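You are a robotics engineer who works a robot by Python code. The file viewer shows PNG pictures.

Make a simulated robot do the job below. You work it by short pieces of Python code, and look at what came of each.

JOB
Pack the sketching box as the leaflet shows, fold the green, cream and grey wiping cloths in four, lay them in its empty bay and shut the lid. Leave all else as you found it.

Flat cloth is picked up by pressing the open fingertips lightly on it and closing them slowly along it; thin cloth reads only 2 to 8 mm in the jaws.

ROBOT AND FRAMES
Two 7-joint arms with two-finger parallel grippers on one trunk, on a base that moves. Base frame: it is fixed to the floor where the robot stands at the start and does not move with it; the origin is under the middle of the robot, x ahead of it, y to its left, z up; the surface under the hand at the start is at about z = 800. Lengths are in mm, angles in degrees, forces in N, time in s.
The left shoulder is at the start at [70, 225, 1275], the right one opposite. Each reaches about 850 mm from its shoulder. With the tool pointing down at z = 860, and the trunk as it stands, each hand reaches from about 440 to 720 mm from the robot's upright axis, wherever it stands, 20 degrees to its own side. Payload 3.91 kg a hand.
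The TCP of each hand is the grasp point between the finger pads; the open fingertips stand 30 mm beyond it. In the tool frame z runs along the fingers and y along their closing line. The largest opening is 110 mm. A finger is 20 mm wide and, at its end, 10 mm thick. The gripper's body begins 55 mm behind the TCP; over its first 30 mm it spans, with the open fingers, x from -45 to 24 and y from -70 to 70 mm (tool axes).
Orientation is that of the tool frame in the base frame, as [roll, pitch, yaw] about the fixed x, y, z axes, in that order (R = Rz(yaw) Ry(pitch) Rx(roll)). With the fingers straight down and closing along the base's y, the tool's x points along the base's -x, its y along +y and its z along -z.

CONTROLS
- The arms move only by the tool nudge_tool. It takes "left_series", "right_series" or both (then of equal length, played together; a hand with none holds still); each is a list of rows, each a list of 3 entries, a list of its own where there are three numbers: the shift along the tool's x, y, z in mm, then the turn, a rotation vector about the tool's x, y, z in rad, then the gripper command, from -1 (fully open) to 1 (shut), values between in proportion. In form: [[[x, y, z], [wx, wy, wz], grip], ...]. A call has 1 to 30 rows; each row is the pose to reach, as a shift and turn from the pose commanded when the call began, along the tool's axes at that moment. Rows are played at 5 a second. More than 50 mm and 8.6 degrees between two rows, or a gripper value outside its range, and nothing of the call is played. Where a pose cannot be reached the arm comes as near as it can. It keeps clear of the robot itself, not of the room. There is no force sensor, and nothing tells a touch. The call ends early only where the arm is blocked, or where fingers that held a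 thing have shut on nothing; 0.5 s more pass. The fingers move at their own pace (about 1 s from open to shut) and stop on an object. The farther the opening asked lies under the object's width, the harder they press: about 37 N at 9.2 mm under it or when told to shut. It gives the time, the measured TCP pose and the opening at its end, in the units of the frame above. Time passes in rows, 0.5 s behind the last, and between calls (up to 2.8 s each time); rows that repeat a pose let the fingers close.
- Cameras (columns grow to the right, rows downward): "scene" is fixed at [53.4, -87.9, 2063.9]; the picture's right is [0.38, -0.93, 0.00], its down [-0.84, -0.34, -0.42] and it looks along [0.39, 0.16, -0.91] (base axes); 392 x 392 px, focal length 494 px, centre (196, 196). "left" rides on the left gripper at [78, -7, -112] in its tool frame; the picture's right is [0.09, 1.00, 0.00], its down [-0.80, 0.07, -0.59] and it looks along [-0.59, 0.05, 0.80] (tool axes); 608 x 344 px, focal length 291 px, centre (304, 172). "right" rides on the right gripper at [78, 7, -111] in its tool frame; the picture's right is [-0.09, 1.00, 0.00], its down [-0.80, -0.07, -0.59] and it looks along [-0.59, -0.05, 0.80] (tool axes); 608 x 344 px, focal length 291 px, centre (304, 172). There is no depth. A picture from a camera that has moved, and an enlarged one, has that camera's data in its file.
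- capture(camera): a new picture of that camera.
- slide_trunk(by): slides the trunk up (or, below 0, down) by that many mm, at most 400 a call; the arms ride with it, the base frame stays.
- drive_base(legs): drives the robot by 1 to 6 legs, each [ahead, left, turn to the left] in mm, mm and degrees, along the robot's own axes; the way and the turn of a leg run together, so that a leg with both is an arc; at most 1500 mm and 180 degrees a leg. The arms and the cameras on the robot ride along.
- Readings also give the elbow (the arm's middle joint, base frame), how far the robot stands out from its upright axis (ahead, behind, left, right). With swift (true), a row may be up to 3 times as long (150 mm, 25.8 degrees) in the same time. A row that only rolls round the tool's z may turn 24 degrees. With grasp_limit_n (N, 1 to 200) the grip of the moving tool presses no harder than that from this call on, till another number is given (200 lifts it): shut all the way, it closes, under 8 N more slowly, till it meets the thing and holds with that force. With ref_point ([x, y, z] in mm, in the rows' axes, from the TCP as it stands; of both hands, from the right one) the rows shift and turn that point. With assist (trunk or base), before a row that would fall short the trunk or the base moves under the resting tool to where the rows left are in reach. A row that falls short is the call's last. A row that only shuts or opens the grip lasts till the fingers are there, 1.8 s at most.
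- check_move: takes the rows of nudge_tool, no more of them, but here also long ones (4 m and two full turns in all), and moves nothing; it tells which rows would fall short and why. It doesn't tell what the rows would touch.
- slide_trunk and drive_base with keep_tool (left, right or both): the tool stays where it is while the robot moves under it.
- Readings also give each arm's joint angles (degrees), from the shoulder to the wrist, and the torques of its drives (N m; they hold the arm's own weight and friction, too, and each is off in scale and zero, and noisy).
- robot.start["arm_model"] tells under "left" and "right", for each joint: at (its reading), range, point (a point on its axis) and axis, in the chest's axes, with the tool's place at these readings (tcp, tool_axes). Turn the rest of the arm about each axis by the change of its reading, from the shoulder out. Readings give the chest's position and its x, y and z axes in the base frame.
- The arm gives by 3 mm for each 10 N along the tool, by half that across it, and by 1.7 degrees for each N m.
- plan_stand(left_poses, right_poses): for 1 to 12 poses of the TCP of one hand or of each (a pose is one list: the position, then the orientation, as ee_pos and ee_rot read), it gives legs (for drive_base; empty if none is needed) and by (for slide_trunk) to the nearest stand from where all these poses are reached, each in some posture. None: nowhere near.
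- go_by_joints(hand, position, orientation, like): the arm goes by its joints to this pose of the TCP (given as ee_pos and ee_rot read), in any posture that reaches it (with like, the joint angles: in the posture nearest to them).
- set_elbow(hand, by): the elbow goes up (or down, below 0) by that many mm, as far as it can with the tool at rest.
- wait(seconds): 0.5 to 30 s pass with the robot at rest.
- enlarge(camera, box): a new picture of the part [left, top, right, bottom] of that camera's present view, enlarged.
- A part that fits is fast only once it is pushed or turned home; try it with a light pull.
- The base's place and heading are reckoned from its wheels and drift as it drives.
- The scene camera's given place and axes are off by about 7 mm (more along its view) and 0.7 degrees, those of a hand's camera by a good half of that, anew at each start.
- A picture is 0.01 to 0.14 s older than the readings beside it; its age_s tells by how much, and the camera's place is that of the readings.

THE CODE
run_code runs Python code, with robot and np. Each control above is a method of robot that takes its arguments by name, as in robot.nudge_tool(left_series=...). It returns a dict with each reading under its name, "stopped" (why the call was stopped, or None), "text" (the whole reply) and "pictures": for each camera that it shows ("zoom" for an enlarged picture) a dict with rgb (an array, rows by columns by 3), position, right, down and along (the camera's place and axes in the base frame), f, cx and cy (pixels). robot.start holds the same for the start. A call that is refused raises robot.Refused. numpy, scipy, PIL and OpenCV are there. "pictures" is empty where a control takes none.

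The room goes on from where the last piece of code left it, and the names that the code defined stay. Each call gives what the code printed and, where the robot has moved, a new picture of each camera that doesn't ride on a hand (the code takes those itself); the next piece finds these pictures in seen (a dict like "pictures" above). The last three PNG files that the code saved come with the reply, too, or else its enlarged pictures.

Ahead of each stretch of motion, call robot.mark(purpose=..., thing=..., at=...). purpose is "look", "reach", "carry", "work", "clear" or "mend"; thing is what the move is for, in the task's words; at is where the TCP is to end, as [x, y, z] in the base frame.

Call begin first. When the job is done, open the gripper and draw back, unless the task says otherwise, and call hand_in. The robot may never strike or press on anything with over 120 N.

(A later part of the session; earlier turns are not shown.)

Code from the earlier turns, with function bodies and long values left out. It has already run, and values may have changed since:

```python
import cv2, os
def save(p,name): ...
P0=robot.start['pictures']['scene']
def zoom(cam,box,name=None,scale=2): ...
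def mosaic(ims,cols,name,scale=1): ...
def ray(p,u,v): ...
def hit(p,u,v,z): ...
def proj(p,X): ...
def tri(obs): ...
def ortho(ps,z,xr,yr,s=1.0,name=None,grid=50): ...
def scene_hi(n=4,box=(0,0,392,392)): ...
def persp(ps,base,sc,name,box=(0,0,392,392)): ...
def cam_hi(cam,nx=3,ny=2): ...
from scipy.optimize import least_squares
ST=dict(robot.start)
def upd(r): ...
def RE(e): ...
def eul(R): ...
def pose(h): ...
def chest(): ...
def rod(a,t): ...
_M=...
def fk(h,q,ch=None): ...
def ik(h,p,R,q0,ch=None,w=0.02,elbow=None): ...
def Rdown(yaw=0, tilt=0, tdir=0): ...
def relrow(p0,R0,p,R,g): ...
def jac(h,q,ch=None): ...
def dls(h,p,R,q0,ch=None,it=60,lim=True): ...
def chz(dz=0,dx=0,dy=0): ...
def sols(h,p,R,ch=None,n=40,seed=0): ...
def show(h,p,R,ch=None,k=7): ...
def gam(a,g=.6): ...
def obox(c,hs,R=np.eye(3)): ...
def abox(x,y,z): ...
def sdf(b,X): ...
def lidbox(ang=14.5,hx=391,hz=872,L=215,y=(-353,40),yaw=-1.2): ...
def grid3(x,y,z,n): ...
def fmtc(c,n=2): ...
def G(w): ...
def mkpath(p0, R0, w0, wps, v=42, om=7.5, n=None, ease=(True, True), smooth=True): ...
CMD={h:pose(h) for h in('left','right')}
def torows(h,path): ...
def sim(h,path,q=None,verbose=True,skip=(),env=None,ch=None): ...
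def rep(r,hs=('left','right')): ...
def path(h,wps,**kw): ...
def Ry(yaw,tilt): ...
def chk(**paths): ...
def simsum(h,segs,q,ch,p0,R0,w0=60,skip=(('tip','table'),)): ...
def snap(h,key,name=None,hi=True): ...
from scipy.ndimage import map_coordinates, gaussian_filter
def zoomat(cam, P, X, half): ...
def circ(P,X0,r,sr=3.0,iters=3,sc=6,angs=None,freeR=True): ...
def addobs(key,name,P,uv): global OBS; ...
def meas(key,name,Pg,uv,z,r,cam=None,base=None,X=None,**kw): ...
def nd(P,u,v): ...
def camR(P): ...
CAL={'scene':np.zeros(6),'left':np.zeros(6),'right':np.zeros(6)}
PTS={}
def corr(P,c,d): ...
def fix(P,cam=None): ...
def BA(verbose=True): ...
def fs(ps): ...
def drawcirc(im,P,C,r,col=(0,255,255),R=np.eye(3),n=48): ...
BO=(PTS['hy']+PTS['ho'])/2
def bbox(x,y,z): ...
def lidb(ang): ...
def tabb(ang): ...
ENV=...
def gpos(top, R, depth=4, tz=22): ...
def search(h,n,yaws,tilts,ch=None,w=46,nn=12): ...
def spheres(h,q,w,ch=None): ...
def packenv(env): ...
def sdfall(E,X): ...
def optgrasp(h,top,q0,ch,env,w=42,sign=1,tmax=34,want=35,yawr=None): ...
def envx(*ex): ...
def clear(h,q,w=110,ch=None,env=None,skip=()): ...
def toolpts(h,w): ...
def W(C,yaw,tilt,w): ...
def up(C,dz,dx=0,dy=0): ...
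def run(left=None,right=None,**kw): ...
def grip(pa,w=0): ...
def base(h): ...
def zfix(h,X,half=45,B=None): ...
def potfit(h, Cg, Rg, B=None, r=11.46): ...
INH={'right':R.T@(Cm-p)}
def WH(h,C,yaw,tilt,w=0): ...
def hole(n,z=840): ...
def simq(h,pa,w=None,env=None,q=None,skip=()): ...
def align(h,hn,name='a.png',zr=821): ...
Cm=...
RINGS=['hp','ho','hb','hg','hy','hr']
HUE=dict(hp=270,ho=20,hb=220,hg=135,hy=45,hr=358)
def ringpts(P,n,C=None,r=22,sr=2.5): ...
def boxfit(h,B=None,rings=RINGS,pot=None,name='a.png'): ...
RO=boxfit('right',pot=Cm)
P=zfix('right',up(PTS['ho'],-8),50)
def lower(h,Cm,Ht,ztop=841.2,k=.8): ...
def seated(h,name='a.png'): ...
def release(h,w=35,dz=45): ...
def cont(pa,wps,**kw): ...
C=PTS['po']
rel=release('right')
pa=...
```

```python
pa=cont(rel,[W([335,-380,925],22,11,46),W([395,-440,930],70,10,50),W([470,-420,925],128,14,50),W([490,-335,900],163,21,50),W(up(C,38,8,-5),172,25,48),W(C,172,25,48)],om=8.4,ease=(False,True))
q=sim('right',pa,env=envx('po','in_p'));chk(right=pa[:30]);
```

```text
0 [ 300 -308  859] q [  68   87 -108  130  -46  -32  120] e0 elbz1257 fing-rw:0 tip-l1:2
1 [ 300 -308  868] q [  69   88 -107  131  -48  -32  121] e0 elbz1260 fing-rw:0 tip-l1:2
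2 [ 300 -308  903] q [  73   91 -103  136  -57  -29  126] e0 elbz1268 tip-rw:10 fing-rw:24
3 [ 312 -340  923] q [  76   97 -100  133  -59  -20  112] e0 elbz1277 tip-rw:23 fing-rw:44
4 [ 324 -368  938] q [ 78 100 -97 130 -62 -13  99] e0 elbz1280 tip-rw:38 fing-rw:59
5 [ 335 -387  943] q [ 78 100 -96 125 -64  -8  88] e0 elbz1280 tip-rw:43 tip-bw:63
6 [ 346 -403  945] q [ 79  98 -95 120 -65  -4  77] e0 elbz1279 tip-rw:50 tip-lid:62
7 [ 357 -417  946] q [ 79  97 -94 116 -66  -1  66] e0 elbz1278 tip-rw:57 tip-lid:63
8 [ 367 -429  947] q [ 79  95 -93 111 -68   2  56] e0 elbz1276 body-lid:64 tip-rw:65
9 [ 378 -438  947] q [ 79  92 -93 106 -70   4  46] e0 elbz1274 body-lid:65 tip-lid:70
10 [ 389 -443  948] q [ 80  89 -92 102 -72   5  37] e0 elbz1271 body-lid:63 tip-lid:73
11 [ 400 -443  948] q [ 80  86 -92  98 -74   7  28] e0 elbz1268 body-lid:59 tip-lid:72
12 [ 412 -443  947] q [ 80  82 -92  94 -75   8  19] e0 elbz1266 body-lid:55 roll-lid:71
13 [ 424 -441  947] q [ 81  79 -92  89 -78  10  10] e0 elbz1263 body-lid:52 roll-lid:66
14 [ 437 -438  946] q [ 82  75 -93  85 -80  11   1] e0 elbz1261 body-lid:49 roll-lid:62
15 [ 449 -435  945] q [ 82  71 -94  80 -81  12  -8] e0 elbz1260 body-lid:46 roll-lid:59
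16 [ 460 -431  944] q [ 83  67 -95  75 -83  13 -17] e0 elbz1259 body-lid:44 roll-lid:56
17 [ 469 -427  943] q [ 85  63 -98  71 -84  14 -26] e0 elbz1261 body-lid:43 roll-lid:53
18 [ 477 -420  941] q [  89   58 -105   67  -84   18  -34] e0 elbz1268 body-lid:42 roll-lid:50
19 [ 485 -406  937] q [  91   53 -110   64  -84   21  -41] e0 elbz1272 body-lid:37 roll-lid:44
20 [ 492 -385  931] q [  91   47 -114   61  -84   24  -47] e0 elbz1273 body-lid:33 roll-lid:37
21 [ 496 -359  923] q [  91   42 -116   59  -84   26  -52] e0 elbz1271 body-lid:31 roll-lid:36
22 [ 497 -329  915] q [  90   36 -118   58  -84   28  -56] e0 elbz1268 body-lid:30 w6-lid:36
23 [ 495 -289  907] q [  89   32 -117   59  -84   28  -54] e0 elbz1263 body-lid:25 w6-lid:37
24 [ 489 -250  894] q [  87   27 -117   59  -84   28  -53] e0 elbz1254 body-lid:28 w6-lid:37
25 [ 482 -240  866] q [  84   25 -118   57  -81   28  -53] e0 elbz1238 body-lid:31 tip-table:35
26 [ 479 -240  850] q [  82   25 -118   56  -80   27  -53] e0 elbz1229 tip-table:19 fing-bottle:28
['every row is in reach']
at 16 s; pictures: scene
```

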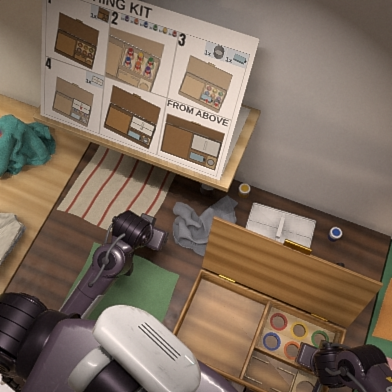

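```python
robot.mark(purpose='clear',thing='purple paint pot',at=rel[-1][0].round().tolist())
run(right=pa[:3])
robot.mark(purpose='reach',thing='orange paint pot',at=pa[-1][0].round().tolist())
run(right=pa[3:23]);rest=pa[23:]
simq('right',rest,env=envx('po'))
V=snap('right','R2','r.png');RB=base('right');ims=[]
R2h=dict(persp(cam_hi('right',4,4),RB,3,None,(0,0,608,344)),hand='right')
```

```text
t 17.5 stopped None
right [300.1, -307.8, 903.6] [179.9, 11.8, -180.0] w 35.3 q [  72   91 -102  137  -58  -29  127] elb [82.0, -525.0, 1267.0] err [0.1 0.2 0.8]
t 22.1 stopped None
right [497.0, -329.2, 914.4] [179.9, 21.4, -15.9] w 49.5 q [  95   36 -126   63  -79   32  -51] elb [321.0, -390.0, 1285.0] err [-0.4  0.1 -0.1]
right 4 rows q [  86   24 -125   59  -75   32  -49] elb [ 350. -330. 1243.] err0.0 lim5@0 j5 | tip-table:19@3 body-lid:25@0 fing-bottle:28@3 fore-lid:29@3 tip-bottle:35@3 fore-tab:36@3 w6-lid:38@1
at 22 s; pictures: scene, r.png
```

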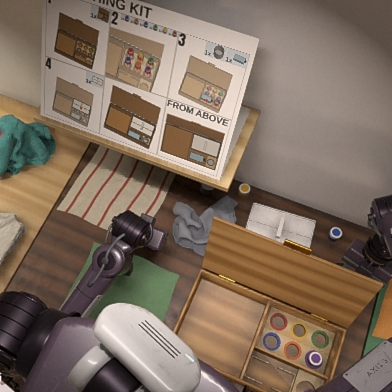

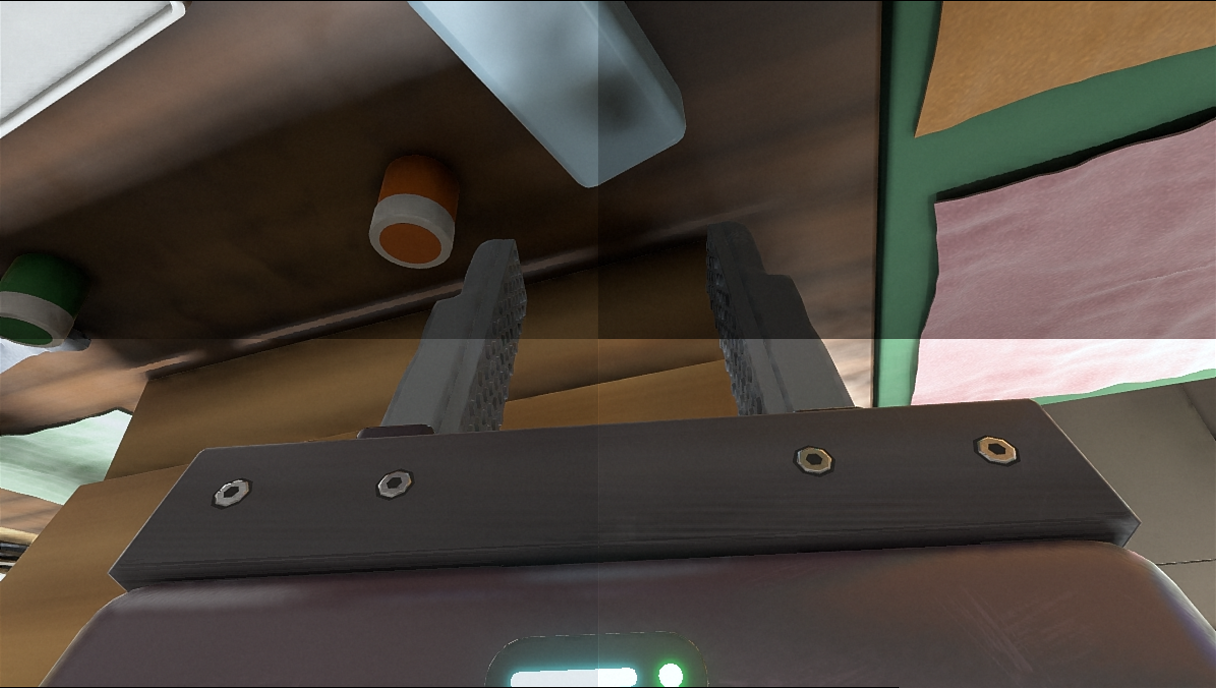

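```python
ims=[]
meas('R2','po',V,(410,242),834.3,11.46,'right',RB,sr=2.5);meas('R2','pg',V,(24,331),834.3,11.46,'right',RB,sr=2.5)
BA(False);print({k:v.round(2) for k,v in CAL.items()});print({k:PTS[k].round(1) for k in PTS if k[0]!='m'})
mosaic(ims,2,'b.png')
C=PTS['po']
pa=path('right',[W(up(C,42,10,-14),171,25,48),W(up(C,22,3,0),172,25,48),W(C,172,25,48)])
simq('right',pa,env=envx('po'));r=chk(right=pa)
def picked(h,name='a.png',C=None):
    p,R=pose(h);Cm,P,res=potfit(h,C,None);INH[h]=R.T@(Cm-p);print('pot',Cm.round(2),'exp',C.round(2),'in tool',INH[h].round(2),round(res,2))
    im=gam(P['rgb'],.8).copy();drawcirc(im,P,Cm,11.46);mosaic([im],1,name,1.2);return Cm
if 'every row' in r['text'] and abs(C[0]-470)<3 and abs(C[1]+238)<3:
    run(right=grip(pa));Cm=picked('right',C=C)
```

```text
R2 po [ 470.1 -240.4  834.3] 11.57 0.0
R2 pg [489.2 -42.1 834.3] 11.66 0.08
{'scene': array([  2.  , -10.35,  -6.82,   0.06,   0.42,  -0.22]), 'left': array([-3.  ,  0.63, -0.71, -0.23,  0.41, -0.47]), 'right': array([-0.55,  0.22,  2.39,  0.  , -0.31, -0.12])}
{'hb': array([ 306. , -199.7,  821.2]), 'hg': array([ 355.8, -308.5,  821.2]), 'ho': array([ 304.9, -253.7,  821.2]), 'hp': array([ 303.8, -307.7,  821.2]), 'hr': array([ 357.9, -200.7,  821.2]), 'hy': array([ 356.8, -254.6,  821.2]), 'pb': array([ 623.4, -277.9,  834.3]), 'pg': array([489.2, -39.3, 834.3]), 'po': array([ 470. , -238.4,  834.3]), 'pp': array([ 619.9, -335.7,  834.3]), 'pr': array([431.4, 171.8, 834.3]), 'py': array([668.2,   3.2, 834.3])}
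right 5 rows q [  86   24 -125   59  -75   32  -49] elb [ 350. -330. 1243.] err0.0 lim5@1 j5 | tip-table:19@4 body-lid:26@1 fing-bottle:28@4 fore-lid:29@4 tip-bottle:35@4 fore-tab:36@4 w6-lid:37@3
['every row is in reach']
t 25.4 stopped None
right [479.5, -238.9, 850.6] [180.0, 25.3, -8.1] w 29.4 q [  87   24 -126   61  -74   33  -47] elb [349.0, -333.0, 1247.0] err [0.3 0.8 0.3]
pot [ 471.52 -238.13  835.12] exp [ 469.96 -238.38  834.33] in tool [-0.63  0.36 17.42] 0.1
at 25 s; pictures: scene, b.png, a.png
```

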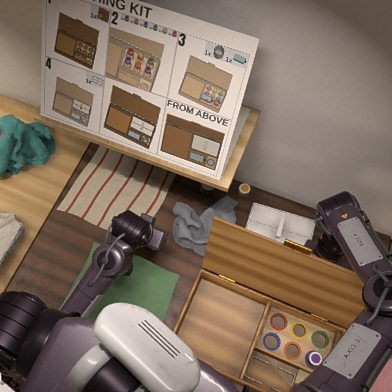

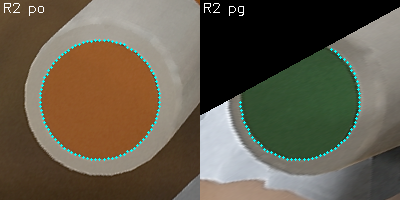

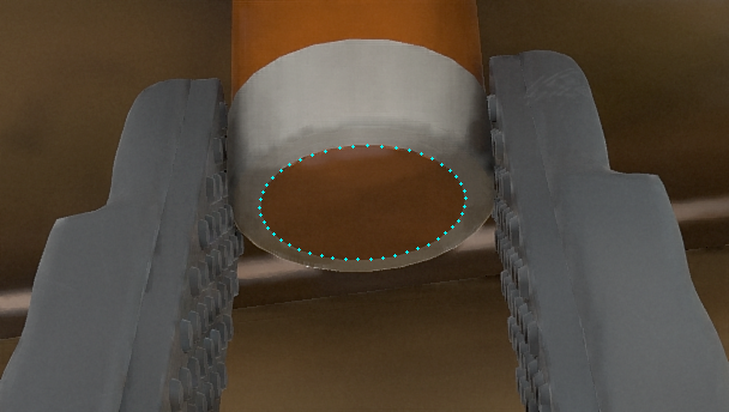

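```python
del ENV['po']
def hole(n,z=842.3): return np.r_[PTS[n][:2],z]
Hc=hole('ho');T=25.3
for yw in(0,10):
    wp=[WH('right',c,y,T) for c,y in((up(C,45,5,-8),172),([478,-335,905],160),([455,-420,920],122),([385,-435,925],65),([325,-350,925],20),(up(Hc,60,0,-8),yw+2),(up(Hc,22),yw))]
    pa=path('right',wp,om=8.4)
    simq('right',pa,30);r=chk(right=pa)
sim('right',pa);
```

```text
right 25 rows q [  95   86 -147  140  -19  -50  109] elb [ 107. -521. 1263.] err6.7 lim0@22 j3 | tip-in_p:16@24 body-lid:16@2 tip-dx:21@24 fing-dx:25@24 fing-in_p:26@24 tip-ins:27@24 w6-lid:35@1
['right hand would fall short: row 23, 24 (row 23: joint 3, 4 at its end (1 is at the shoulder); short by 25.0 mm and 5.0 degrees; another posture of the arm reaches the last pose; with assist the robot looks for a place from which the rows are in reach)']
right 25 rows q [  95   92 -147  139  -18  -43   93] elb [  75. -523. 1260.] err12.1 lim0@22 j3 | tip-in_p:16@24 body-lid:16@2 tip-dx:17@24 fing-dx:23@24 fing-in_p:26@24 tip-ins:27@24 w6-lid:35@1
['right hand would fall short: row 23 (row 23: joint 3, 4 at its end (1 is at the shoulder); short by 10.0 mm and 1.0 degrees; another posture of the arm reaches the last pose; with assist the robot looks for a place from which the rows are in reach)']
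0 [ 481 -241  873] q [  89   25 -126   62  -75   34  -48] e0 elbz1260 body-lid:28 w6-lid:36
1 [ 484 -262  904] q [  93   29 -126   64  -79   35  -48] e0 elbz1278 body-lid:19 w6-lid:35
2 [ 485 -302  914] q [  94   33 -127   63  -80   37  -51] e0 elbz1283 body-lid:16 w6-lid:36
3 [ 486 -341  921] q [  95   36 -129   59  -81   39  -52] e0 elbz1285 body-lid:21 roll-lid:36
4 [ 483 -367  926] q [  95   40 -128   58  -81   40  -49] e0 elbz1284 body-lid:26 roll-lid:38
5 [ 478 -391  930] q [  95   44 -127   57  -81   40  -45] e0 elbz1284 body-lid:33 roll-lid:47
6 [ 471 -411  933] q [  95   49 -125   58  -81   40  -40] e0 elbz1283 body-lid:43 tip-lid:56
7 [ 463 -423  935] q [  95   54 -123   61  -80   38  -34] e0 elbz1282 body-lid:50 tip-lid:60
8 [ 456 -429  936] q [  95   60 -120   65  -78   36  -25] e0 elbz1281 body-lid:53 tip-lid:61
9 [ 446 -433  937] q [  95   65 -117   70  -76   34  -16] e0 elbz1279 body-lid:56 tip-lid:61
10 [ 435 -436  938] q [  94   71 -114   76  -74   31   -7] e0 elbz1276 body-lid:60 tip-lid:61
11 [ 424 -438  939] q [  94   77 -112   82  -71   29    2] e0 elbz1274 tip-lid:61 body-lid:64
12 [ 411 -440  940] q [  93   83 -111   87  -68   26   11] e0 elbz1273 tip-lid:63 body-lid:69
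13 [ 399 -442  940] q [  93   89 -110   93  -65   23   19] e0 elbz1271 tip-lid:64 fing-lid:74
14 [ 387 -442  940] q [  93   94 -110   98  -62   20   27] e0 elbz1270 tip-lid:66 fing-lid:77
15 [ 375 -441  940] q [  93   99 -110  103  -59   17   35] e0 elbz1268 tip-lid:68 tip-rw:79
16 [ 363 -432  940] q [  93  104 -111  110  -56   12   44] e0 elbz1267 tip-lid:65 tip-rw:73
17 [ 350 -417  940] q [  93  108 -112  116  -53    6   53] e0 elbz1265 tip-lid:60 tip-rw:63
18 [ 338 -397  940] q [  94  112 -113  123  -51    0   62] e0 elbz1263 tip-rw:52 tip-lid:57
19 [ 327 -374  940] q [  93  115 -115  130  -49   -8   71] e0 elbz1262 tip-rw:41 tip-lid:57
20 [ 316 -348  940] q [  93  115 -118  137  -46  -17   81] e0 elbz1261 tip-rw:40 fing-rw:59
21 [ 305 -308  935] q [  93  112 -123  142  -43  -26   88] e0 elbz1261 tip-rw:44 fing-rw:56
22 [ 298 -270  923] q [ 113  112 -147  144  -44  -38   91] e12 elbz1222 tip-dx:50 tip-in_p:51
23 [ 297 -257  896] q [ 100   97 -146  142  -26  -42   94] e0 elbz1256 tip-dx:28 tip-in_p:36
24 [ 297 -255  880] q [  95   92 -147  139  -18  -43   93] e0 elbz1260 tip-dx:20 fing-dx:24
at 25 s; pictures: scene
```

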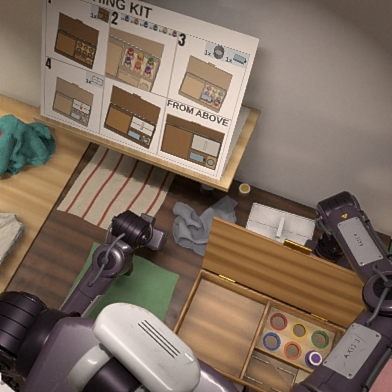

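```python
def simq(h,pa,w=None,env=None,q=None,skip=(),ch=None,mg=4,verbose=False):
    q=np.array(ST[h+'_joint angles'] if q is None else q,float);worst={};me=0;L0_=_M[h]['lim'].copy();mm=1e9
    _M[h]['lim']=L0_+[mg,-mg]
    try:
        for i,(p,R,ww) in enumerate(pa):
            q,e=dls(h,p,R,q,ch);me=max(me,e);m=np.minimum(q-L0_[:,0],L0_[:,1]-q)
            if m.min()<mm: mm=m.min();mj=(i,m.argmin()+1)
            c=clear(h,q,max(ww,w or 0),ch,env=env,skip=skip)
            if verbose: print(i,p.round().astype(int),'q',q.round().astype(int),'e%.0f'%e,'elb',fk(h,q,ch)[2][3].round().astype(int),fmtc(c,3))
            for d,k,n in c[:8]:
                if d<worst.get((k,n),(1e9,))[0]: worst[k,n]=(d,i)
    finally: _M[h]['lim']=L0_
    print(h,len(pa),'rows q',q.round().astype(int),'elb',fk(h,q,ch)[2][3].round(),'err%.1f'%me,'lim%.0f@%d j%d'%(mm,*mj),'|',' '.join('%s-%s:%.0f@%d'%(*k,*v) for k,v in sorted(worst.items(),key=lambda a:a[1])[:7]));return q
def wpo(): return [WH('right',c,y,t) for c,y,t in(([482,-290,900],167,24),([482,-350,908],155,22),([458,-420,918],120,18),([388,-432,922],65,16),([328,-350,920],20,18),(up(Hc,55,0,-8),3,22),(up(Hc,22),0,T))]
for dz in(40,55,70):
    p,R=CMD['right'];pa=mkpath(p+[0,0,dz],R,0,wpo(),om=8.4);print(dz)
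    simq('right',[(p+[0,0,dz],R,0)]+pa,30,ch=chz(dz))
    optgrasp('right',PTS['pg'],[86,2,-133,50,-54,52,-3],chz(dz),envx('pg','table'))
```

```text
40
right 25 rows q [  72   80 -133  133   -7  -50  102] elb [ 130. -516. 1284.] err0.1 lim6@22 j4 | tip-in_p:16@24 body-lid:17@2 tip-dx:21@24 fing-dx:25@24 fing-in_p:26@24 tip-ins:27@24 w6-lid:30@0
  cost138 yaw158 tilt27 e1.1 [  79   -4 -135   40  -58   50  -15] [ 361 -186 1246] fore-lid:25 w5-lid:25 fore-tab:25 w5-shelf:27
55
right 25 rows q [  67   78 -130  131   -3  -49  100] elb [ 137. -513. 1290.] err0.1 lim8@22 j4 | tip-in_p:16@24 body-lid:17@0 tip-dx:21@24 fing-dx:25@24 fing-in_p:26@24 tip-ins:27@24 w6-lid:30@0
  cost138 yaw154 tilt27 e1.4 [  77   -4 -133   37  -57   49  -14] [ 358 -186 1248] fore-tab:24 fore-lid:25 w5-lid:25 w5-shelf:30
70
right 25 rows q [  62   76 -127  128    0  -49   98] elb [ 142. -510. 1295.] err0.1 lim11@22 j4 | body-lid:13@0 tip-in_p:16@24 tip-dx:21@24 fing-dx:25@24 fing-in_p:26@24 tip-ins:27@24 roll-lid:30@0
  cost140 yaw153 tilt27 e1.2 [  74   -5 -133   33  -57   49  -13] [ 353 -181 1249] fore-tab:24 w5-lid:24 fore-lid:24 body-lid:29
at 25 s; pictures: none, as the robot has not moved
```

```python
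robot.mark(purpose='carry',thing='orange paint pot',at=WH('right',Hc,0,T)[0].round().tolist())
z0=ST['chest position'][2]
r=upd(robot.slide_trunk(by=45));rep(r);print(ST['chest position'],ST['chest axes'])
for h in CMD: CMD[h]=(CMD[h][0]+[0,0,ST['chest position'][2]-z0],CMD[h][1])
rep(r)
pa=path('right',wpo(),om=8.4);simq('right',pa,30);r=chk(right=pa)
def hover(h,hn):
    B=base(h);p,R=pose(h);Cm,P,res=potfit(h,p+R@INH[h],None,B);RO=boxfit(h,B,pot=Cm,rings=[n for n in RINGS if 'in_'+n[1] not in ENV])
    print('pot',Cm.round(2),'in tool',(R.T@(Cm-p)).round(2),'ring-pot',(RO[hn]-Cm).round(2));return Cm,RO[hn]
if 'every row' in r['text']:
    run(right=pa);Cm,Ht=hover('right','ho')
```

```text
t 26.6 stopped None
left [415.7, 175.3, 954.3] [-179.9, 18.0, -179.8] w 64.0 q [-13   8 -12 126   4 -93  11] elb [21.0, 263.0, 1026.0] err [ 0.7  0.3 44.3]
right [480.0, -239.0, 895.2] [180.0, 25.4, -8.1] w 29.4 q [  87   24 -127   61  -73   33  -47] elb [349.0, -332.0, 1293.0] err [ 0.8  0.7 44.9]
[5.2, -0.5, 1320.2] [[1.0, 0.0, -0.004], [0.0, 1.0, 0.0004], [0.004, -0.0004, 1.0]]
t 26.6 stopped None
left [415.7, 175.3, 954.3] [-179.9, 18.0, -179.8] w 64.0 q [-13   8 -12 126   4 -93  11] elb [21.0, 263.0, 1026.0] err [ 0.7  0.3 -0.4]
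right [480.0, -239.0, 895.2] [180.0, 25.4, -8.1] w 29.4 q [  87   24 -127   61  -73   33  -47] elb [349.0, -332.0, 1293.0] err [0.8 0.7 0.2]
right 24 rows q [  71   79 -133  133   -5  -50  101] elb [ 133. -515. 1286.] err0.1 lim7@21 j4 | tip-in_p:16@23 body-lid:17@1 tip-dx:21@23 fing-dx:25@23 fing-in_p:26@23 tip-ins:27@23 tip-rw:32@20
['every row is in reach']
t 31.9 stopped None
right [296.1, -254.2, 880.8] [179.7, 25.0, 180.0] w 29.4 q [  65   80 -126  133   -7  -50  101] elb [124.0, -518.0, 1282.0] err [-0.8 -0.2  1. ]
box offset [ 0.5   0.42  0.41 -0.05] {'ho': 31, 'hb': 59, 'hg': 47, 'hr': 83} res 0.07
pot [ 305.65 -254.06  864.92] in tool [-1.95  0.05 18.43] ring-pot [ -0.25   0.83 -43.51]
at 32 s; pictures: scene, a.png
```

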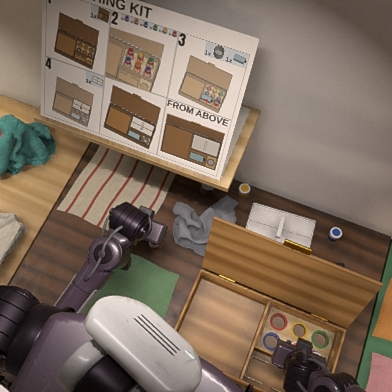

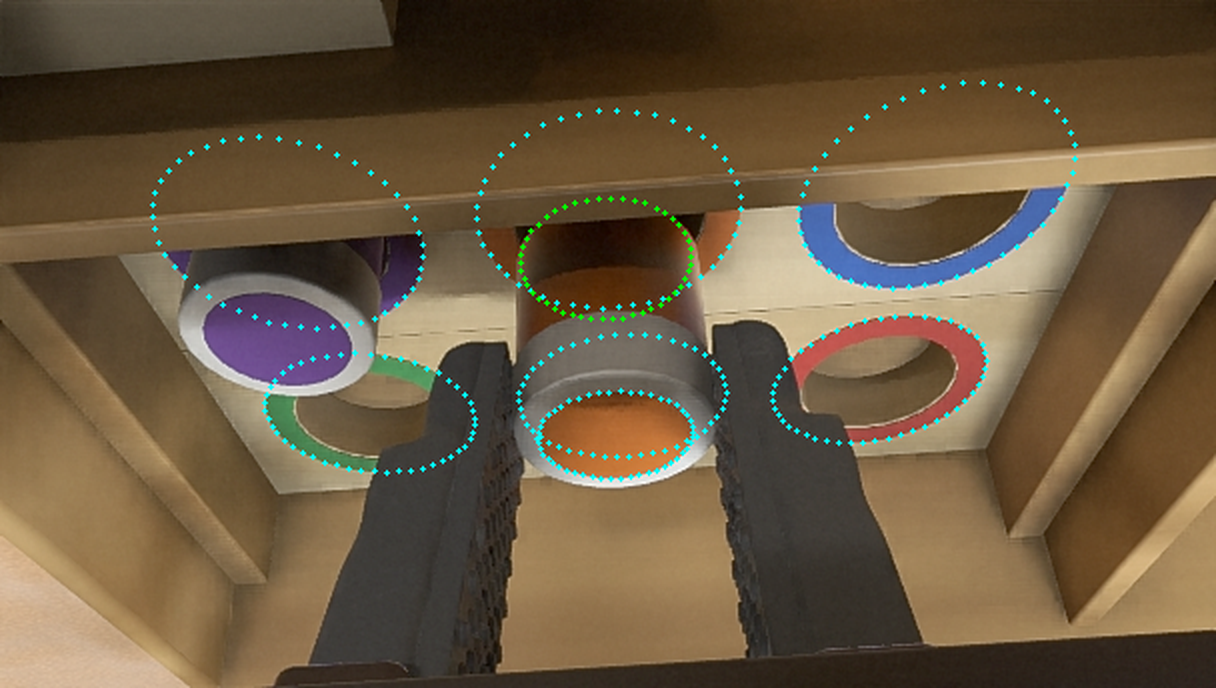

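```python
p,R=pose('right');INH['right']=R.T@(Cm-p)
run(right=lower('right',Cm,Ht,842.0));seated('right')
ENV['in_o']=obox([*PTS['ho'][:2],825],[14,14,17])
C=PTS['pb'];rel=release('right',36)
pa=cont(rel,[W([330,-345,915],15,17,46),W([390,-440,925],35,12,50),W([520,-440,925],40,10,50),W([605,-325,900],25,10,50),W(up(C,30,-1,-4),15,10,46),W(C,15,10,46)],om=8.4,ease=(False,True))
q=simq('right',pa,env=envx('pb','in_o'),verbose=True);chk(right=pa[:30]);
```

```text
t 33.1 stopped None
right [295.6, -253.2, 858.4] [-180.0, 25.5, -179.8] w 29.4 q [  59   77 -124  129    0  -50   97] elb [136.0, -514.0, 1267.0] err [-1.1  0.2  1.5]
pot [ 305.85 -252.88  842.44] in tool [-2.38  0.28 18.82] was [-1.95  0.05 18.43]
0 [ 297 -253  858] q [  59   77 -123  128   -2  -49   99] e0 elb [ 136 -512 1268] fing-in_p:5 tip-ins:5 fing-dx:11
1 [ 297 -253  867] q [  60   78 -123  130   -4  -50   99] e0 elb [ 130 -514 1273] tip-in_p:12 fing-in_p:13 tip-ins:14
2 [ 297 -253  902] q [  63   84 -120  136  -13  -50  104] e0 elb [ 109 -520 1290] tip-in_p:31 tip-dx:33 fing-dx:46
3 [ 304 -289  916] q [  69   92 -116  135  -27  -39  102] e0 elb [  72 -524 1310] tip-rw:31 fing-rw:39 tip-in_p:43
4 [ 316 -325  928] q [  73   97 -112  132  -38  -27   98] e0 elb [  51 -523 1319] tip-rw:27 fing-rw:47 tip-l1:51
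5 [ 330 -362  934] q [  75   98 -108  126  -44  -18   91] e0 elb [  45 -523 1321] tip-rw:34 tip-lid:54 tip-bw:54
6 [ 345 -398  938] q [  77   98 -105  119  -48  -10   82] e0 elb [  46 -523 1321] tip-rw:40 tip-lid:53 tip-bw:54
7 [ 366 -431  941] q [  78   95 -103  111  -53   -4   73] e0 elb [  61 -524 1318] tip-lid:56 tip-rw:60 body-lid:62
8 [ 398 -443  943] q [  79   88 -102  102  -57    0   67] e0 elb [  95 -523 1312] body-lid:44 tip-lid:52 fing-lid:53
9 [ 438 -443  943] q [  80   81 -101   94  -59    2   66] e0 elb [ 133 -516 1306] body-lid:15 fing-lid:45 tip-lid:51
10 [ 477 -443  943] q [  80   73 -101   85  -61    4   64] e0 elb [ 171 -505 1300] body-lid:16 fing-lid:53 roll-lid:55
11 [ 517 -442  943] q [  81   65 -101   74  -62    7   60] e0 elb [ 210 -487 1296] body-lid:33 roll-lid:63 fing-lid:70
12 [ 549 -423  940] q [  81   58 -100   68  -62    6   66] e0 elb [ 240 -468 1290] body-lid:39 roll-lid:60 w6-lid:60
13 [ 571 -390  934] q [ 80  53 -99  66 -62   5  72] e0 elb [ 262 -451 1284] body-lid:40 w6-lid:43 roll-lid:53
14 [ 588 -356  926] q [ 79  48 -98  63 -62   3  79] e0 elb [ 281 -431 1276] w6-lid:37 cam-lid:39 body-wall:44
15 [ 604 -321  915] q [ 77  42 -98  60 -62   1  85] e0 elb [ 300 -408 1267] cam-lid:29 body-wall:32 w6-lid:45
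16 [ 616 -291  894] q [ 75  35 -97  55 -60  -1  92] e0 elb [ 315 -381 1253] body-wall:25 w6-wall:43 cam-lid:44
17 [ 619 -280  868] q [ 72  32 -97  50 -58  -2  94] e0 elb [ 321 -364 1238] body-wall:25 tip-table:36 w6-wall:40
18 [ 620 -279  852] q [ 71  30 -98  47 -56  -1  93] e0 elb [ 323 -355 1229] tip-table:21 body-wall:25 tip-pal:36
right 19 rows q [ 71  30 -98  47 -56  -1  93] elb [ 323. -355. 1229.] err0.1 lim8@2 j4 | fing-in_p:5@0 tip-ins:5@0 fing-dx:11@0 tip-in_p:12@1 tip-dx:12@0 body-lid:15@9 tip-table:21@18
['every row is in reach']
at 33 s; pictures: scene, a.png
```

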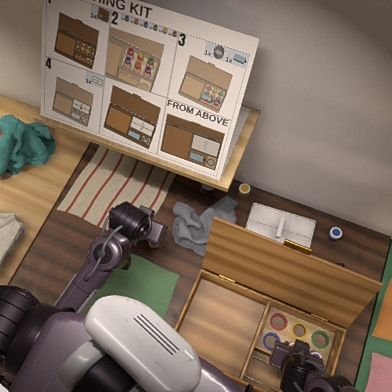

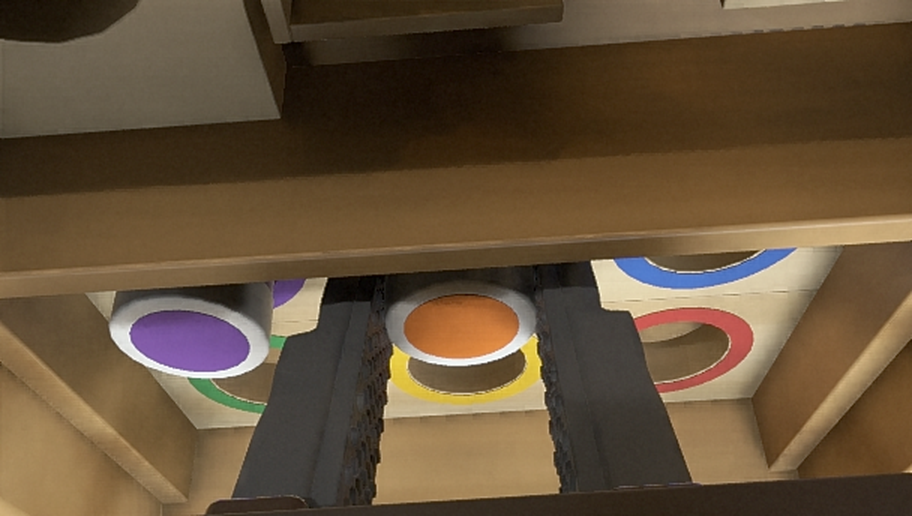

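```python
pa=cont(rel,[W([330,-350,915],15,17,46),W([390,-450,925],32,12,50),W([520,-450,925],35,10,50),W([605,-325,900],22,10,50),W(up(C,30,-1,-4),15,10,46),W(C,15,10,46)],om=8.4,ease=(False,True))
q=simq('right',pa,env=envx('pb','in_o'));r=chk(right=pa)
def go(h,rel,pa,old,new):
    robot.mark(purpose='clear',thing=old,at=rel[-1][0].round().tolist());r=run(**{h:rel})
    assert not r['stopped']
    robot.mark(purpose='reach',thing=new,at=pa[-1][0].round().tolist());return run(**{h:pa[len(rel):]})
if 'every row' in r['text']:
    go('right',rel,grip(pa),'orange paint pot','blue paint pot');Cm=picked('right',C=C)
    del ENV['pb'];Hc=hole('hb');T=10
    wp=[WH('right',c,y,t) for c,y,t in((up(C,50,-5,-12),17,T),([600,-345,905],22,T),([525,-452,918],30,T),([390,-452,922],25,T),([318,-335,920],8,T),(up(Hc,62,0,-18),0,T),(up(Hc,22),0,T))]
    pa=path('right',wp,om=8.4);simq('right',pa,30);r=chk(right=pa)
```

```text
right 19 rows q [ 71  30 -98  47 -56  -1  93] elb [ 323. -355. 1230.] err0.1 lim8@2 j4 | fing-in_p:5@0 tip-ins:5@0 fing-dx:11@0 tip-in_p:12@1 tip-dx:12@0 body-lid:20@9 tip-table:21@18
['every row is in reach']
t 35.2 stopped None
right [296.7, -252.6, 901.8] [179.9, 25.4, -179.8] w 36.6 q [  62   84 -119  137  -12  -51  102] elb [110.0, -521.0, 1288.0] err [ 0.   0.8 -0.1]
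t 40.7 stopped None
right [620.1, -278.4, 851.7] [180.0, 10.1, -165.1] w 25.7 q [ 70  31 -95  50 -57  -4  93] elb [320.0, -364.0, 1228.0] err [ 0.4  0.5 -0.3]
pot [ 602.51 -282.42  857.28] exp [ 623.43 -277.93  834.33] in tool [16.77  0.64 -8.65] 0.31
right 18 rows q [  62   58 -105  121  -55  -40  142] elb [ 222. -468. 1234.] err0.0 lim16@14 j4 | fing-dv:3@17 fing-l2:4@17 tip-l2:5@17 tip-ins:6@17 fing-in_o:9@17 tip-in_o:10@16 body-wall:11@0
['every row is in reach']
at 41 s; pictures: scene, a.png
```

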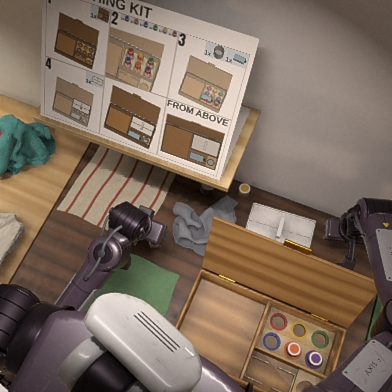

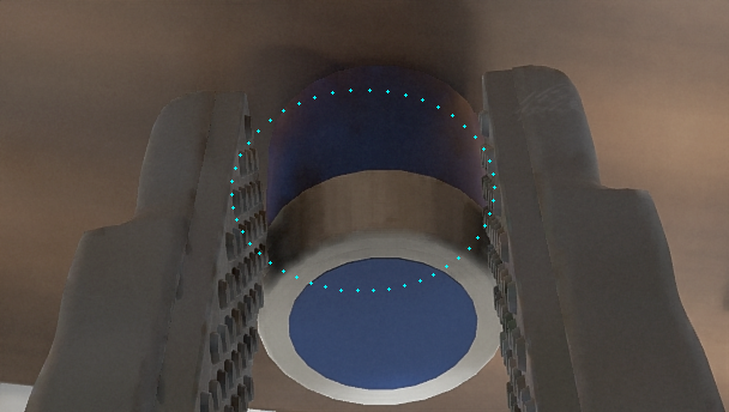

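```python
B=base('right');P=zfix('right',up(C,0,14,0),50,B);Cg=hit(P,*proj(P,up(C,0,17,2)),834.3)
Cm,rr,im,res=circ(P,Cg,11.46,sr=4);print(Cm.round(2),rr,res)
im2=gam(P['rgb']).copy();drawcirc(im2,P,Cm,11.46);drawcirc(im2,P,up(Cm,-34.3),14,(0,255,0));mosaic([im2],1,'a.png',1.5)
def scenepot(X,sr=4):
    P=fix(zoomat('scene',fix(P0,'scene'),X,33),'scene');Cs,rr,im,res=circ(P,X,11.46,sr=sr);return Cs,rr,res
print(scenepot(Cm));print(scenepot(PTS['py']),PTS['py'])
```

```text
[ 641.53 -272.73  834.3 ] 11.484256800275611 0.0066003694549827685
(array([ 639.29255035, -271.81514867,  834.3       ]), np.float64(10.238619556857111), 0.4191281053417626)
(array([669.50231416,   4.68697179, 834.32907907]), np.float64(13.136669144685863), 0.37886232042428425) [668.20109334   3.17080388 834.32907907]
at 41 s; pictures: a.png
```

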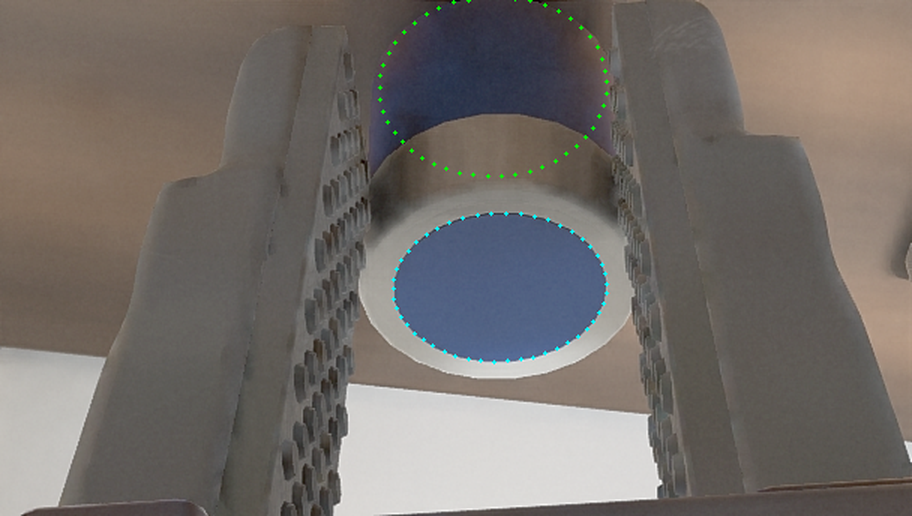

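```python
C=Cm.copy();T=16
p,R=CMD['right'];pa=[(p,R,44)];pa=cont(pa,[W(C,10,T,44)],n=3)
simq('right',pa);r=chk(right=pa)
robot.mark(purpose='mend',thing='blue paint pot',at=pa[-1][0].round().tolist())
run(right=grip(pa));Cm=picked('right',C=C)
Hc=hole('hb')
wp=[WH('right',c,y,t) for c,y,t in((up(C,50,-5,-12),12,14),([610,-345,905],20,11),([525,-452,918],30,10),([390,-452,922],25,10),([318,-335,920],8,12),(up(Hc,62,0,-18),0,15),(up(Hc,22),0,T))]
pa=path('right',wp,om=8.4);simq('right',pa,30);r=chk(right=pa)
```

```text
right 4 rows q [ 68  33 -94  51 -50  -7  97] elb [ 315. -368. 1221.] err0.0 lim27@0 j5 | tip-table:20@3 body-wall:21@3 fore-lid:28@3 tip-pal:34@3 tip-wall:37@3 fing-pal:39@3 w6-wall:39@0
['every row is in reach']
t 43.7 stopped None
right [636.2, -273.6, 851.7] [179.8, 15.8, -170.2] w 29.4 q [ 68  33 -93  52 -51  -8  97] elb [313.0, -371.0, 1222.0] err [0.6 0.2 0.3]
pot [ 641.85 -272.52  834.58] exp [ 641.53 -272.73  834.3 ] in tool [-0.87  0.04 18.04] 0.02
right 19 rows q [  62   64 -108  130  -49  -49  140] elb [ 200. -484. 1245.] err0.1 lim8@15 j4 | fing-dv:5@18 tip-l2:7@18 tip-dv:12@18 tip-in_o:17@18 tip-dx:19@18 body-wall:20@0 body-lid:20@8
['every row is in reach']
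at 44 s; pictures: scene, a.png
```

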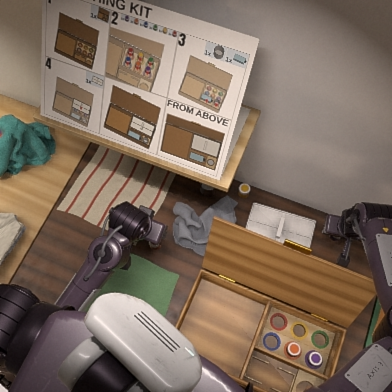

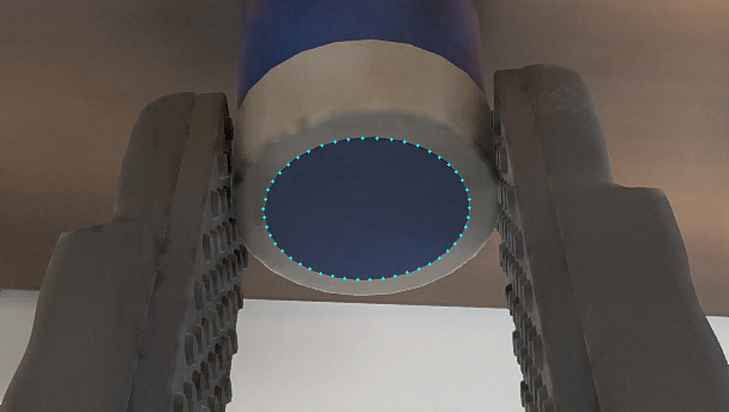

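```python
robot.mark(purpose='carry',thing='blue paint pot',at=WH('right',Hc,0,T)[0].round().tolist())
run(right=pa);Cm,Ht=hover('right','hb')
```

```text
t 47.9 stopped None
right [300.2, -199.8, 882.1] [179.8, 15.7, -180.0] w 29.4 q [  63   63 -109  130  -50  -49  142] elb [203.0, -484.0, 1245.0] err [ 0.1 -0.1  0.7]
box offset [-0.07  0.56  0.04 -0.02] {'hb': 40, 'hg': 109, 'hy': 51, 'hr': 45} res 0.07
pot [ 306.   -199.44  864.73] in tool [-0.88  0.29 18.29] ring-pot [ -0.1    0.31 -43.69]
at 48 s; pictures: scene, a.png
```

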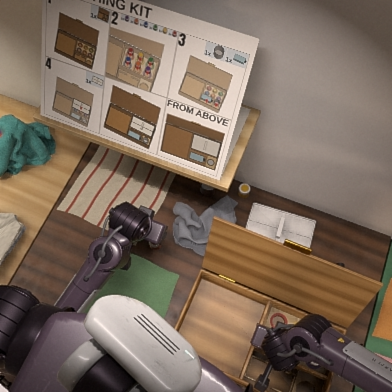

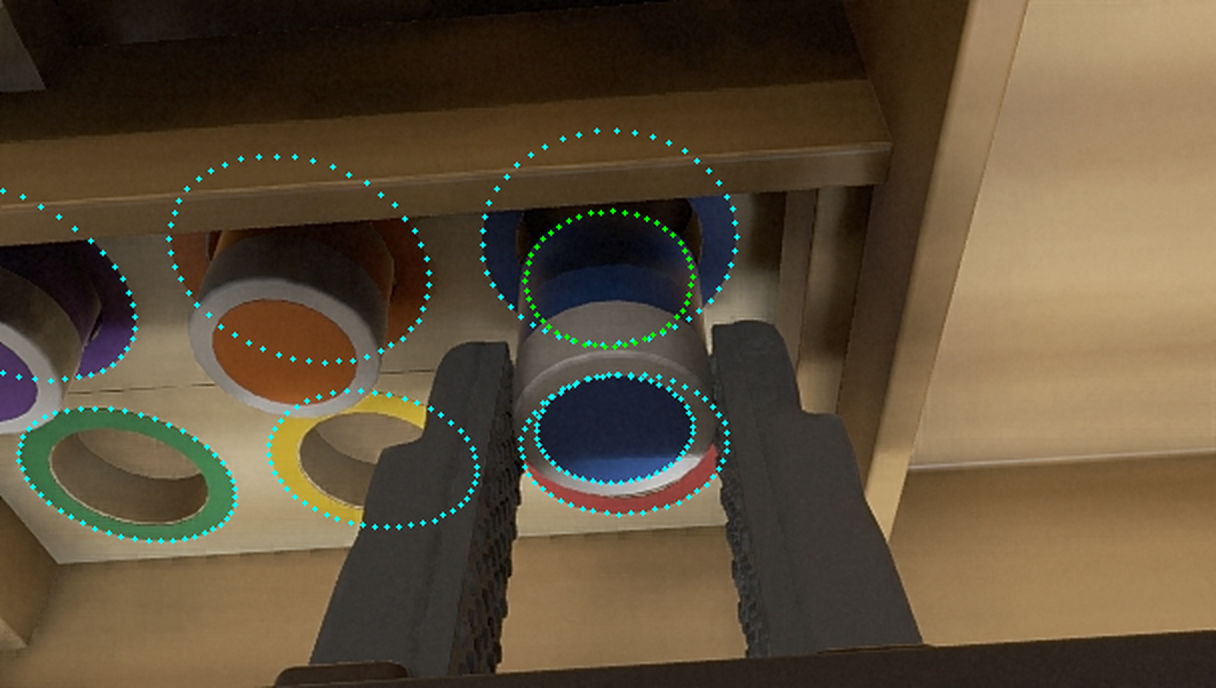

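```python
run(right=lower('right',Cm,Ht,842.0));seated('right')
ENV['in_b']=obox([*PTS['hb'][:2],825],[14,14,17])
C=PTS['pg'];rel=release('right',35)
pa=cont(rel,[W([318,-300,915],16,12,46),W([345,-390,925],42,10,50),W([400,-440,930],75,10,50),W([472,-420,925],125,14,50),W([495,-335,905],155,21,50),W([503,-200,905],158,25,50),W([500,-80,885],156,27,50),W(up(C,30,3,-5),155,27,48),W(C,155,27,48)],om=8.4,ease=(False,True))
q=simq('right',pa,env=envx('pg','in_b'),verbose=True)
def chklong(h,pa):
    idx=sorted(set(np.linspace(0,len(pa)-1,min(30,len(pa))).round().astype(int)));return chk(**{h:[pa[i] for i in idx]})
chklong('right',pa);
```

```text
t 49.2 stopped None
right [300.0, -199.6, 859.7] [-180.0, 16.3, -180.0] w 29.4 q [  60   62 -111  127  -42  -51  135] elb [203.0, -482.0, 1236.0] err [-0.1 -0.1  1. ]
pot [ 305.77 -199.41  842.71] in tool [-0.77  0.19 17.93] was [-0.87  0.04 18.04]
0 [ 300 -200  859] q [  61   62 -111  126  -42  -50  135] e0 elb [ 202 -480 1238] fing-dv:0 tip-l2:2 fing-l2:4
1 [ 300 -200  869] q [  61   63 -110  128  -45  -49  137] e0 elb [ 202 -481 1241] fing-dv:0 tip-l2:2 tip-dv:9
2 [ 300 -200  904] q [  65   64 -106  133  -56  -48  146] e0 elb [ 201 -485 1252] tip-dv:11 fing-dv:26 tip-l2:27
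3 [ 304 -239  917] q [  68   76 -107  134  -52  -40  129] e0 elb [ 153 -509 1281] tip-in_o:43 tip-dx:44 tip-in_p:50
4 [ 310 -279  928] q [  71   85 -106  133  -51  -31  115] e0 elb [ 111 -520 1301] tip-rw:44 tip-in_o:55 tip-in_p:55
5 [ 317 -317  935] q [  73   91 -104  130  -52  -22  101] e0 elb [  82 -523 1312] tip-rw:34 tip-bw:55 fing-rw:56
6 [ 325 -350  939] q [  74   94 -103  126  -54  -15   87] e0 elb [  67 -524 1317] tip-rw:41 tip-lid:51 tip-bw:53
7 [ 335 -378  941] q [  75   95 -102  120  -56   -9   75] e0 elb [  63 -524 1318] tip-rw:41 tip-lid:54 body-lid:56
8 [ 346 -399  943] q [  75   94 -100  115  -58   -5   64] e0 elb [  68 -524 1317] tip-rw:47 body-lid:56 tip-lid:59
9 [ 360 -417  945] q [ 76  92 -99 110 -60  -1  53] e0 elb [  78 -524 1315] tip-rw:57 body-lid:58 tip-lid:66
10 [ 375 -432  947] q [ 77  89 -99 104 -62   2  42] e0 elb [  92 -523 1313] body-lid:60 tip-lid:69 tip-rw:69
11 [ 390 -442  947] q [ 77  86 -98  98 -64   5  32] e0 elb [ 109 -521 1309] body-lid:61 tip-lid:73 fing-lid:78
12 [ 404 -444  948] q [ 78  82 -98  94 -67   7  23] e0 elb [ 127 -518 1306] body-lid:57 tip-lid:72 roll-lid:74
13 [ 418 -443  947] q [ 79  78 -98  89 -69   9  14] e0 elb [ 147 -513 1303] body-lid:54 roll-lid:69 tip-lid:72
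14 [ 432 -440  947] q [ 80  74 -99  84 -71  11   5] e0 elb [ 167 -507 1300] body-lid:51 roll-lid:64 tip-lid:72
15 [ 446 -437  946] q [ 80  70 -99  79 -73  13  -4] e0 elb [ 188 -498 1298] body-lid:48 roll-lid:61 tip-lid:72
16 [ 458 -433  945] q [  81   66 -101   74  -74   14  -13] e0 elb [ 209 -488 1296] body-lid:46 roll-lid:57 tip-lid:72
17 [ 469 -428  943] q [  82   61 -102   69  -76   16  -22] e0 elb [ 228 -477 1295] body-lid:44 roll-lid:54 tip-lid:74
18 [ 479 -421  941] q [  83   57 -104   64  -78   18  -31] e0 elb [ 249 -463 1294] body-lid:43 roll-lid:52 w6-lid:72
19 [ 487 -403  935] q [  83   51 -107   59  -80   20  -39] e0 elb [ 273 -442 1290] body-lid:39 roll-lid:44 w6-lid:59
20 [ 495 -377  927] q [  83   44 -110   55  -80   24  -45] e0 elb [ 296 -418 1287] body-lid:32 roll-lid:38 w6-lid:44
21 [ 501 -346  922] q [  84   37 -115   52  -80   27  -50] e0 elb [ 317 -391 1287] body-lid:29 w6-lid:39 roll-lid:40
22 [ 506 -308  921] q [  85   32 -117   52  -80   30  -48] e0 elb [ 331 -368 1287] body-lid:21 w6-lid:44 roll-lid:47
23 [ 509 -266  921] q [  84   28 -117   52  -80   31  -45] e0 elb [ 341 -347 1285] body-lid:24 cam-wall:46 w5-wall:49
24 [ 511 -224  921] q [  84   23 -117   51  -80   33  -42] e0 elb [ 351 -323 1283] body-lid:27 cam-wall:42 w5-wall:44
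25 [ 512 -182  920] q [  83   18 -116   49  -80   34  -39] e0 elb [ 358 -298 1279] body-lid:28 cam-wall:41 w5-wall:42
26 [ 511 -141  914] q [  82   13 -115   46  -80   35  -35] e0 elb [ 362 -271 1271] body-lid:29 w5-wall:41 cam-wall:41
27 [ 510 -100  905] q [  80    6 -116   41  -79   36  -33] e0 elb [ 364 -237 1260] body-lid:30 w5-wall:42 cam-wall:43
28 [505 -61 891] q [  78    0 -117   35  -78   38  -30] e0 elb [ 361 -204 1248] w5-shelf:17 body-lid:28 fore-shelf:38
29 [499 -45 867] q [  74   -5 -120   29  -75   40  -30] e0 elb [ 353 -181 1231] w5-shelf:13 body-lid:28 fore-shelf:29
30 [498 -44 850] q [  72   -8 -125   24  -73   45  -30] e0 elb [ 347 -165 1219] tip-table:19 fore-tab:21 fore-lid:21
right 31 rows q [  72   -8 -125   24  -73   45  -30] elb [ 347. -165. 1219.] err0.1 lim4@20 j5 | fing-dv:0@1 tip-l2:2@1 fing-l2:4@0 tip-ins:7@0 fing-in_o:8@0 tip-dv:9@1 fing-dx:12@0
['every row is in reach']
at 49 s; pictures: scene, a.png
```

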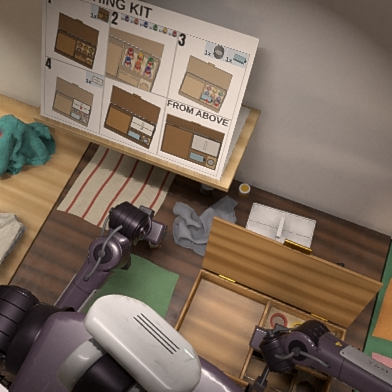

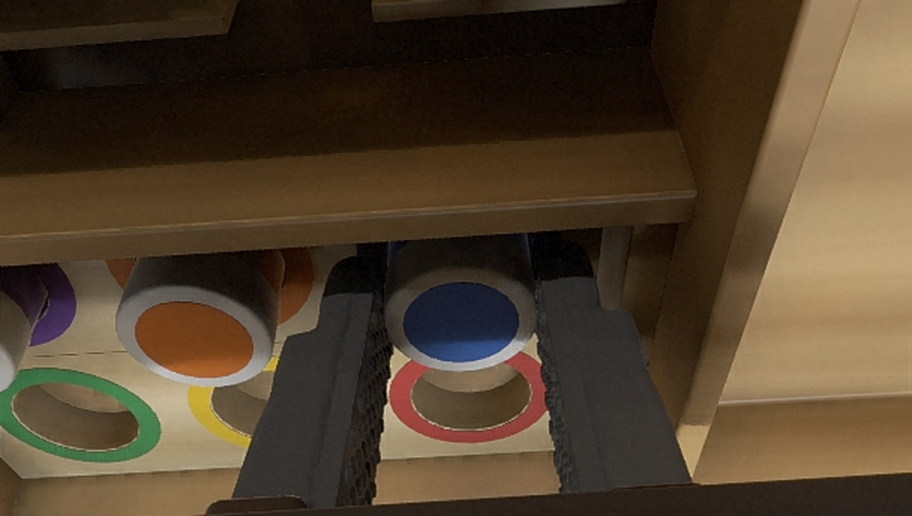

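```python
pa=cont(rel,[W([318,-300,915],16,12,46),W([345,-390,925],42,10,50),W([400,-440,930],75,10,50),W([472,-420,925],125,14,50),W([497,-335,905],155,21,50),W([504,-200,897],156,25,50),W([503,-125,885],153,27,50)],om=8.4,ease=(False,True))
q=simq('right',pa,env=envx('pg','in_b'));r=chklong('right',pa)
if 'every row' in r['text']:
    go('right',rel,pa,'blue paint pot','green paint pot')
    V=snap('right','R3','r.png');RB=base('right');ims=[]
    Cg,rr,im,res=circ(zfix('right',PTS['pg'],45,RB),PTS['pg'],11.46,sr=2.5);print(Cg,rr,res,PTS['pg'])
    pa=path('right',[W(up(C,30,10,-22),152,27,48),W(up(C,14,4,-3),152,27,48),W(C,152,27,48)])
    simq('right',pa,env=envx('pg'),verbose=True)
    persp(scene_hi(2,(180,120,380,320)),P0,5,'p.png',(180,120,380,320));
```

```text
right 29 rows q [  79   11 -114   41  -79   35  -33] elb [ 361. -260. 1257.] err0.1 lim4@20 j5 | fing-dv:0@1 tip-l2:2@1 fing-l2:4@0 tip-ins:7@0 fing-in_o:8@0 tip-dv:9@1 fing-dx:12@0
['every row is in reach']
t 50.7 stopped None
right [299.5, -199.2, 904.6] [180.0, 15.9, 180.0] w 35.3 q [  65   64 -106  133  -57  -48  147] elb [204.0, -485.0, 1252.0] err [-0.6  0.3  0.9]
t 57.1 stopped None
right [512.3, -129.3, 901.0] [-180.0, 27.1, -26.9] w 50.5 q [  82   12 -119   48  -74   39  -27] elb [363.0, -270.0, 1271.0] err [0.4 0.2 0.4]
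[488.32046815 -39.53424462 834.3397904 ] 11.55314713100425 0.09689832884304117 [489.15460942 -39.31395687 834.3397904 ]
0 [ 511 -108  897] q [  81    9 -120   44  -73   40  -26] e0 elb [ 365 -250 1265] body-lid:30 w6-wall:43 cam-wall:44
1 [509 -71 882] q [  79    3 -120   39  -72   40  -24] e0 elb [ 364 -219 1252] body-lid:30 w5-shelf:35 fore-tab:43
2 [502 -47 865] q [  76   -1 -121   35  -70   41  -22] e0 elb [ 359 -198 1239] w5-shelf:21 body-lid:29 fore-tab:29
3 [498 -44 850] q [  74   -3 -122   33  -68   41  -22] e0 elb [ 356 -190 1229] fore-tab:18 tip-table:19 fore-lid:26
right 4 rows q [  74   -3 -122   33  -68   41  -22] elb [ 356. -190. 1229.] err0.1 lim11@0 j5 | fore-tab:18@3 tip-table:19@3 w5-shelf:21@2 fore-lid:26@3 body-lid:29@3 fore-shelf:38@2 fing-table:38@3
at 57 s; pictures: scene, r.png, p.png
```

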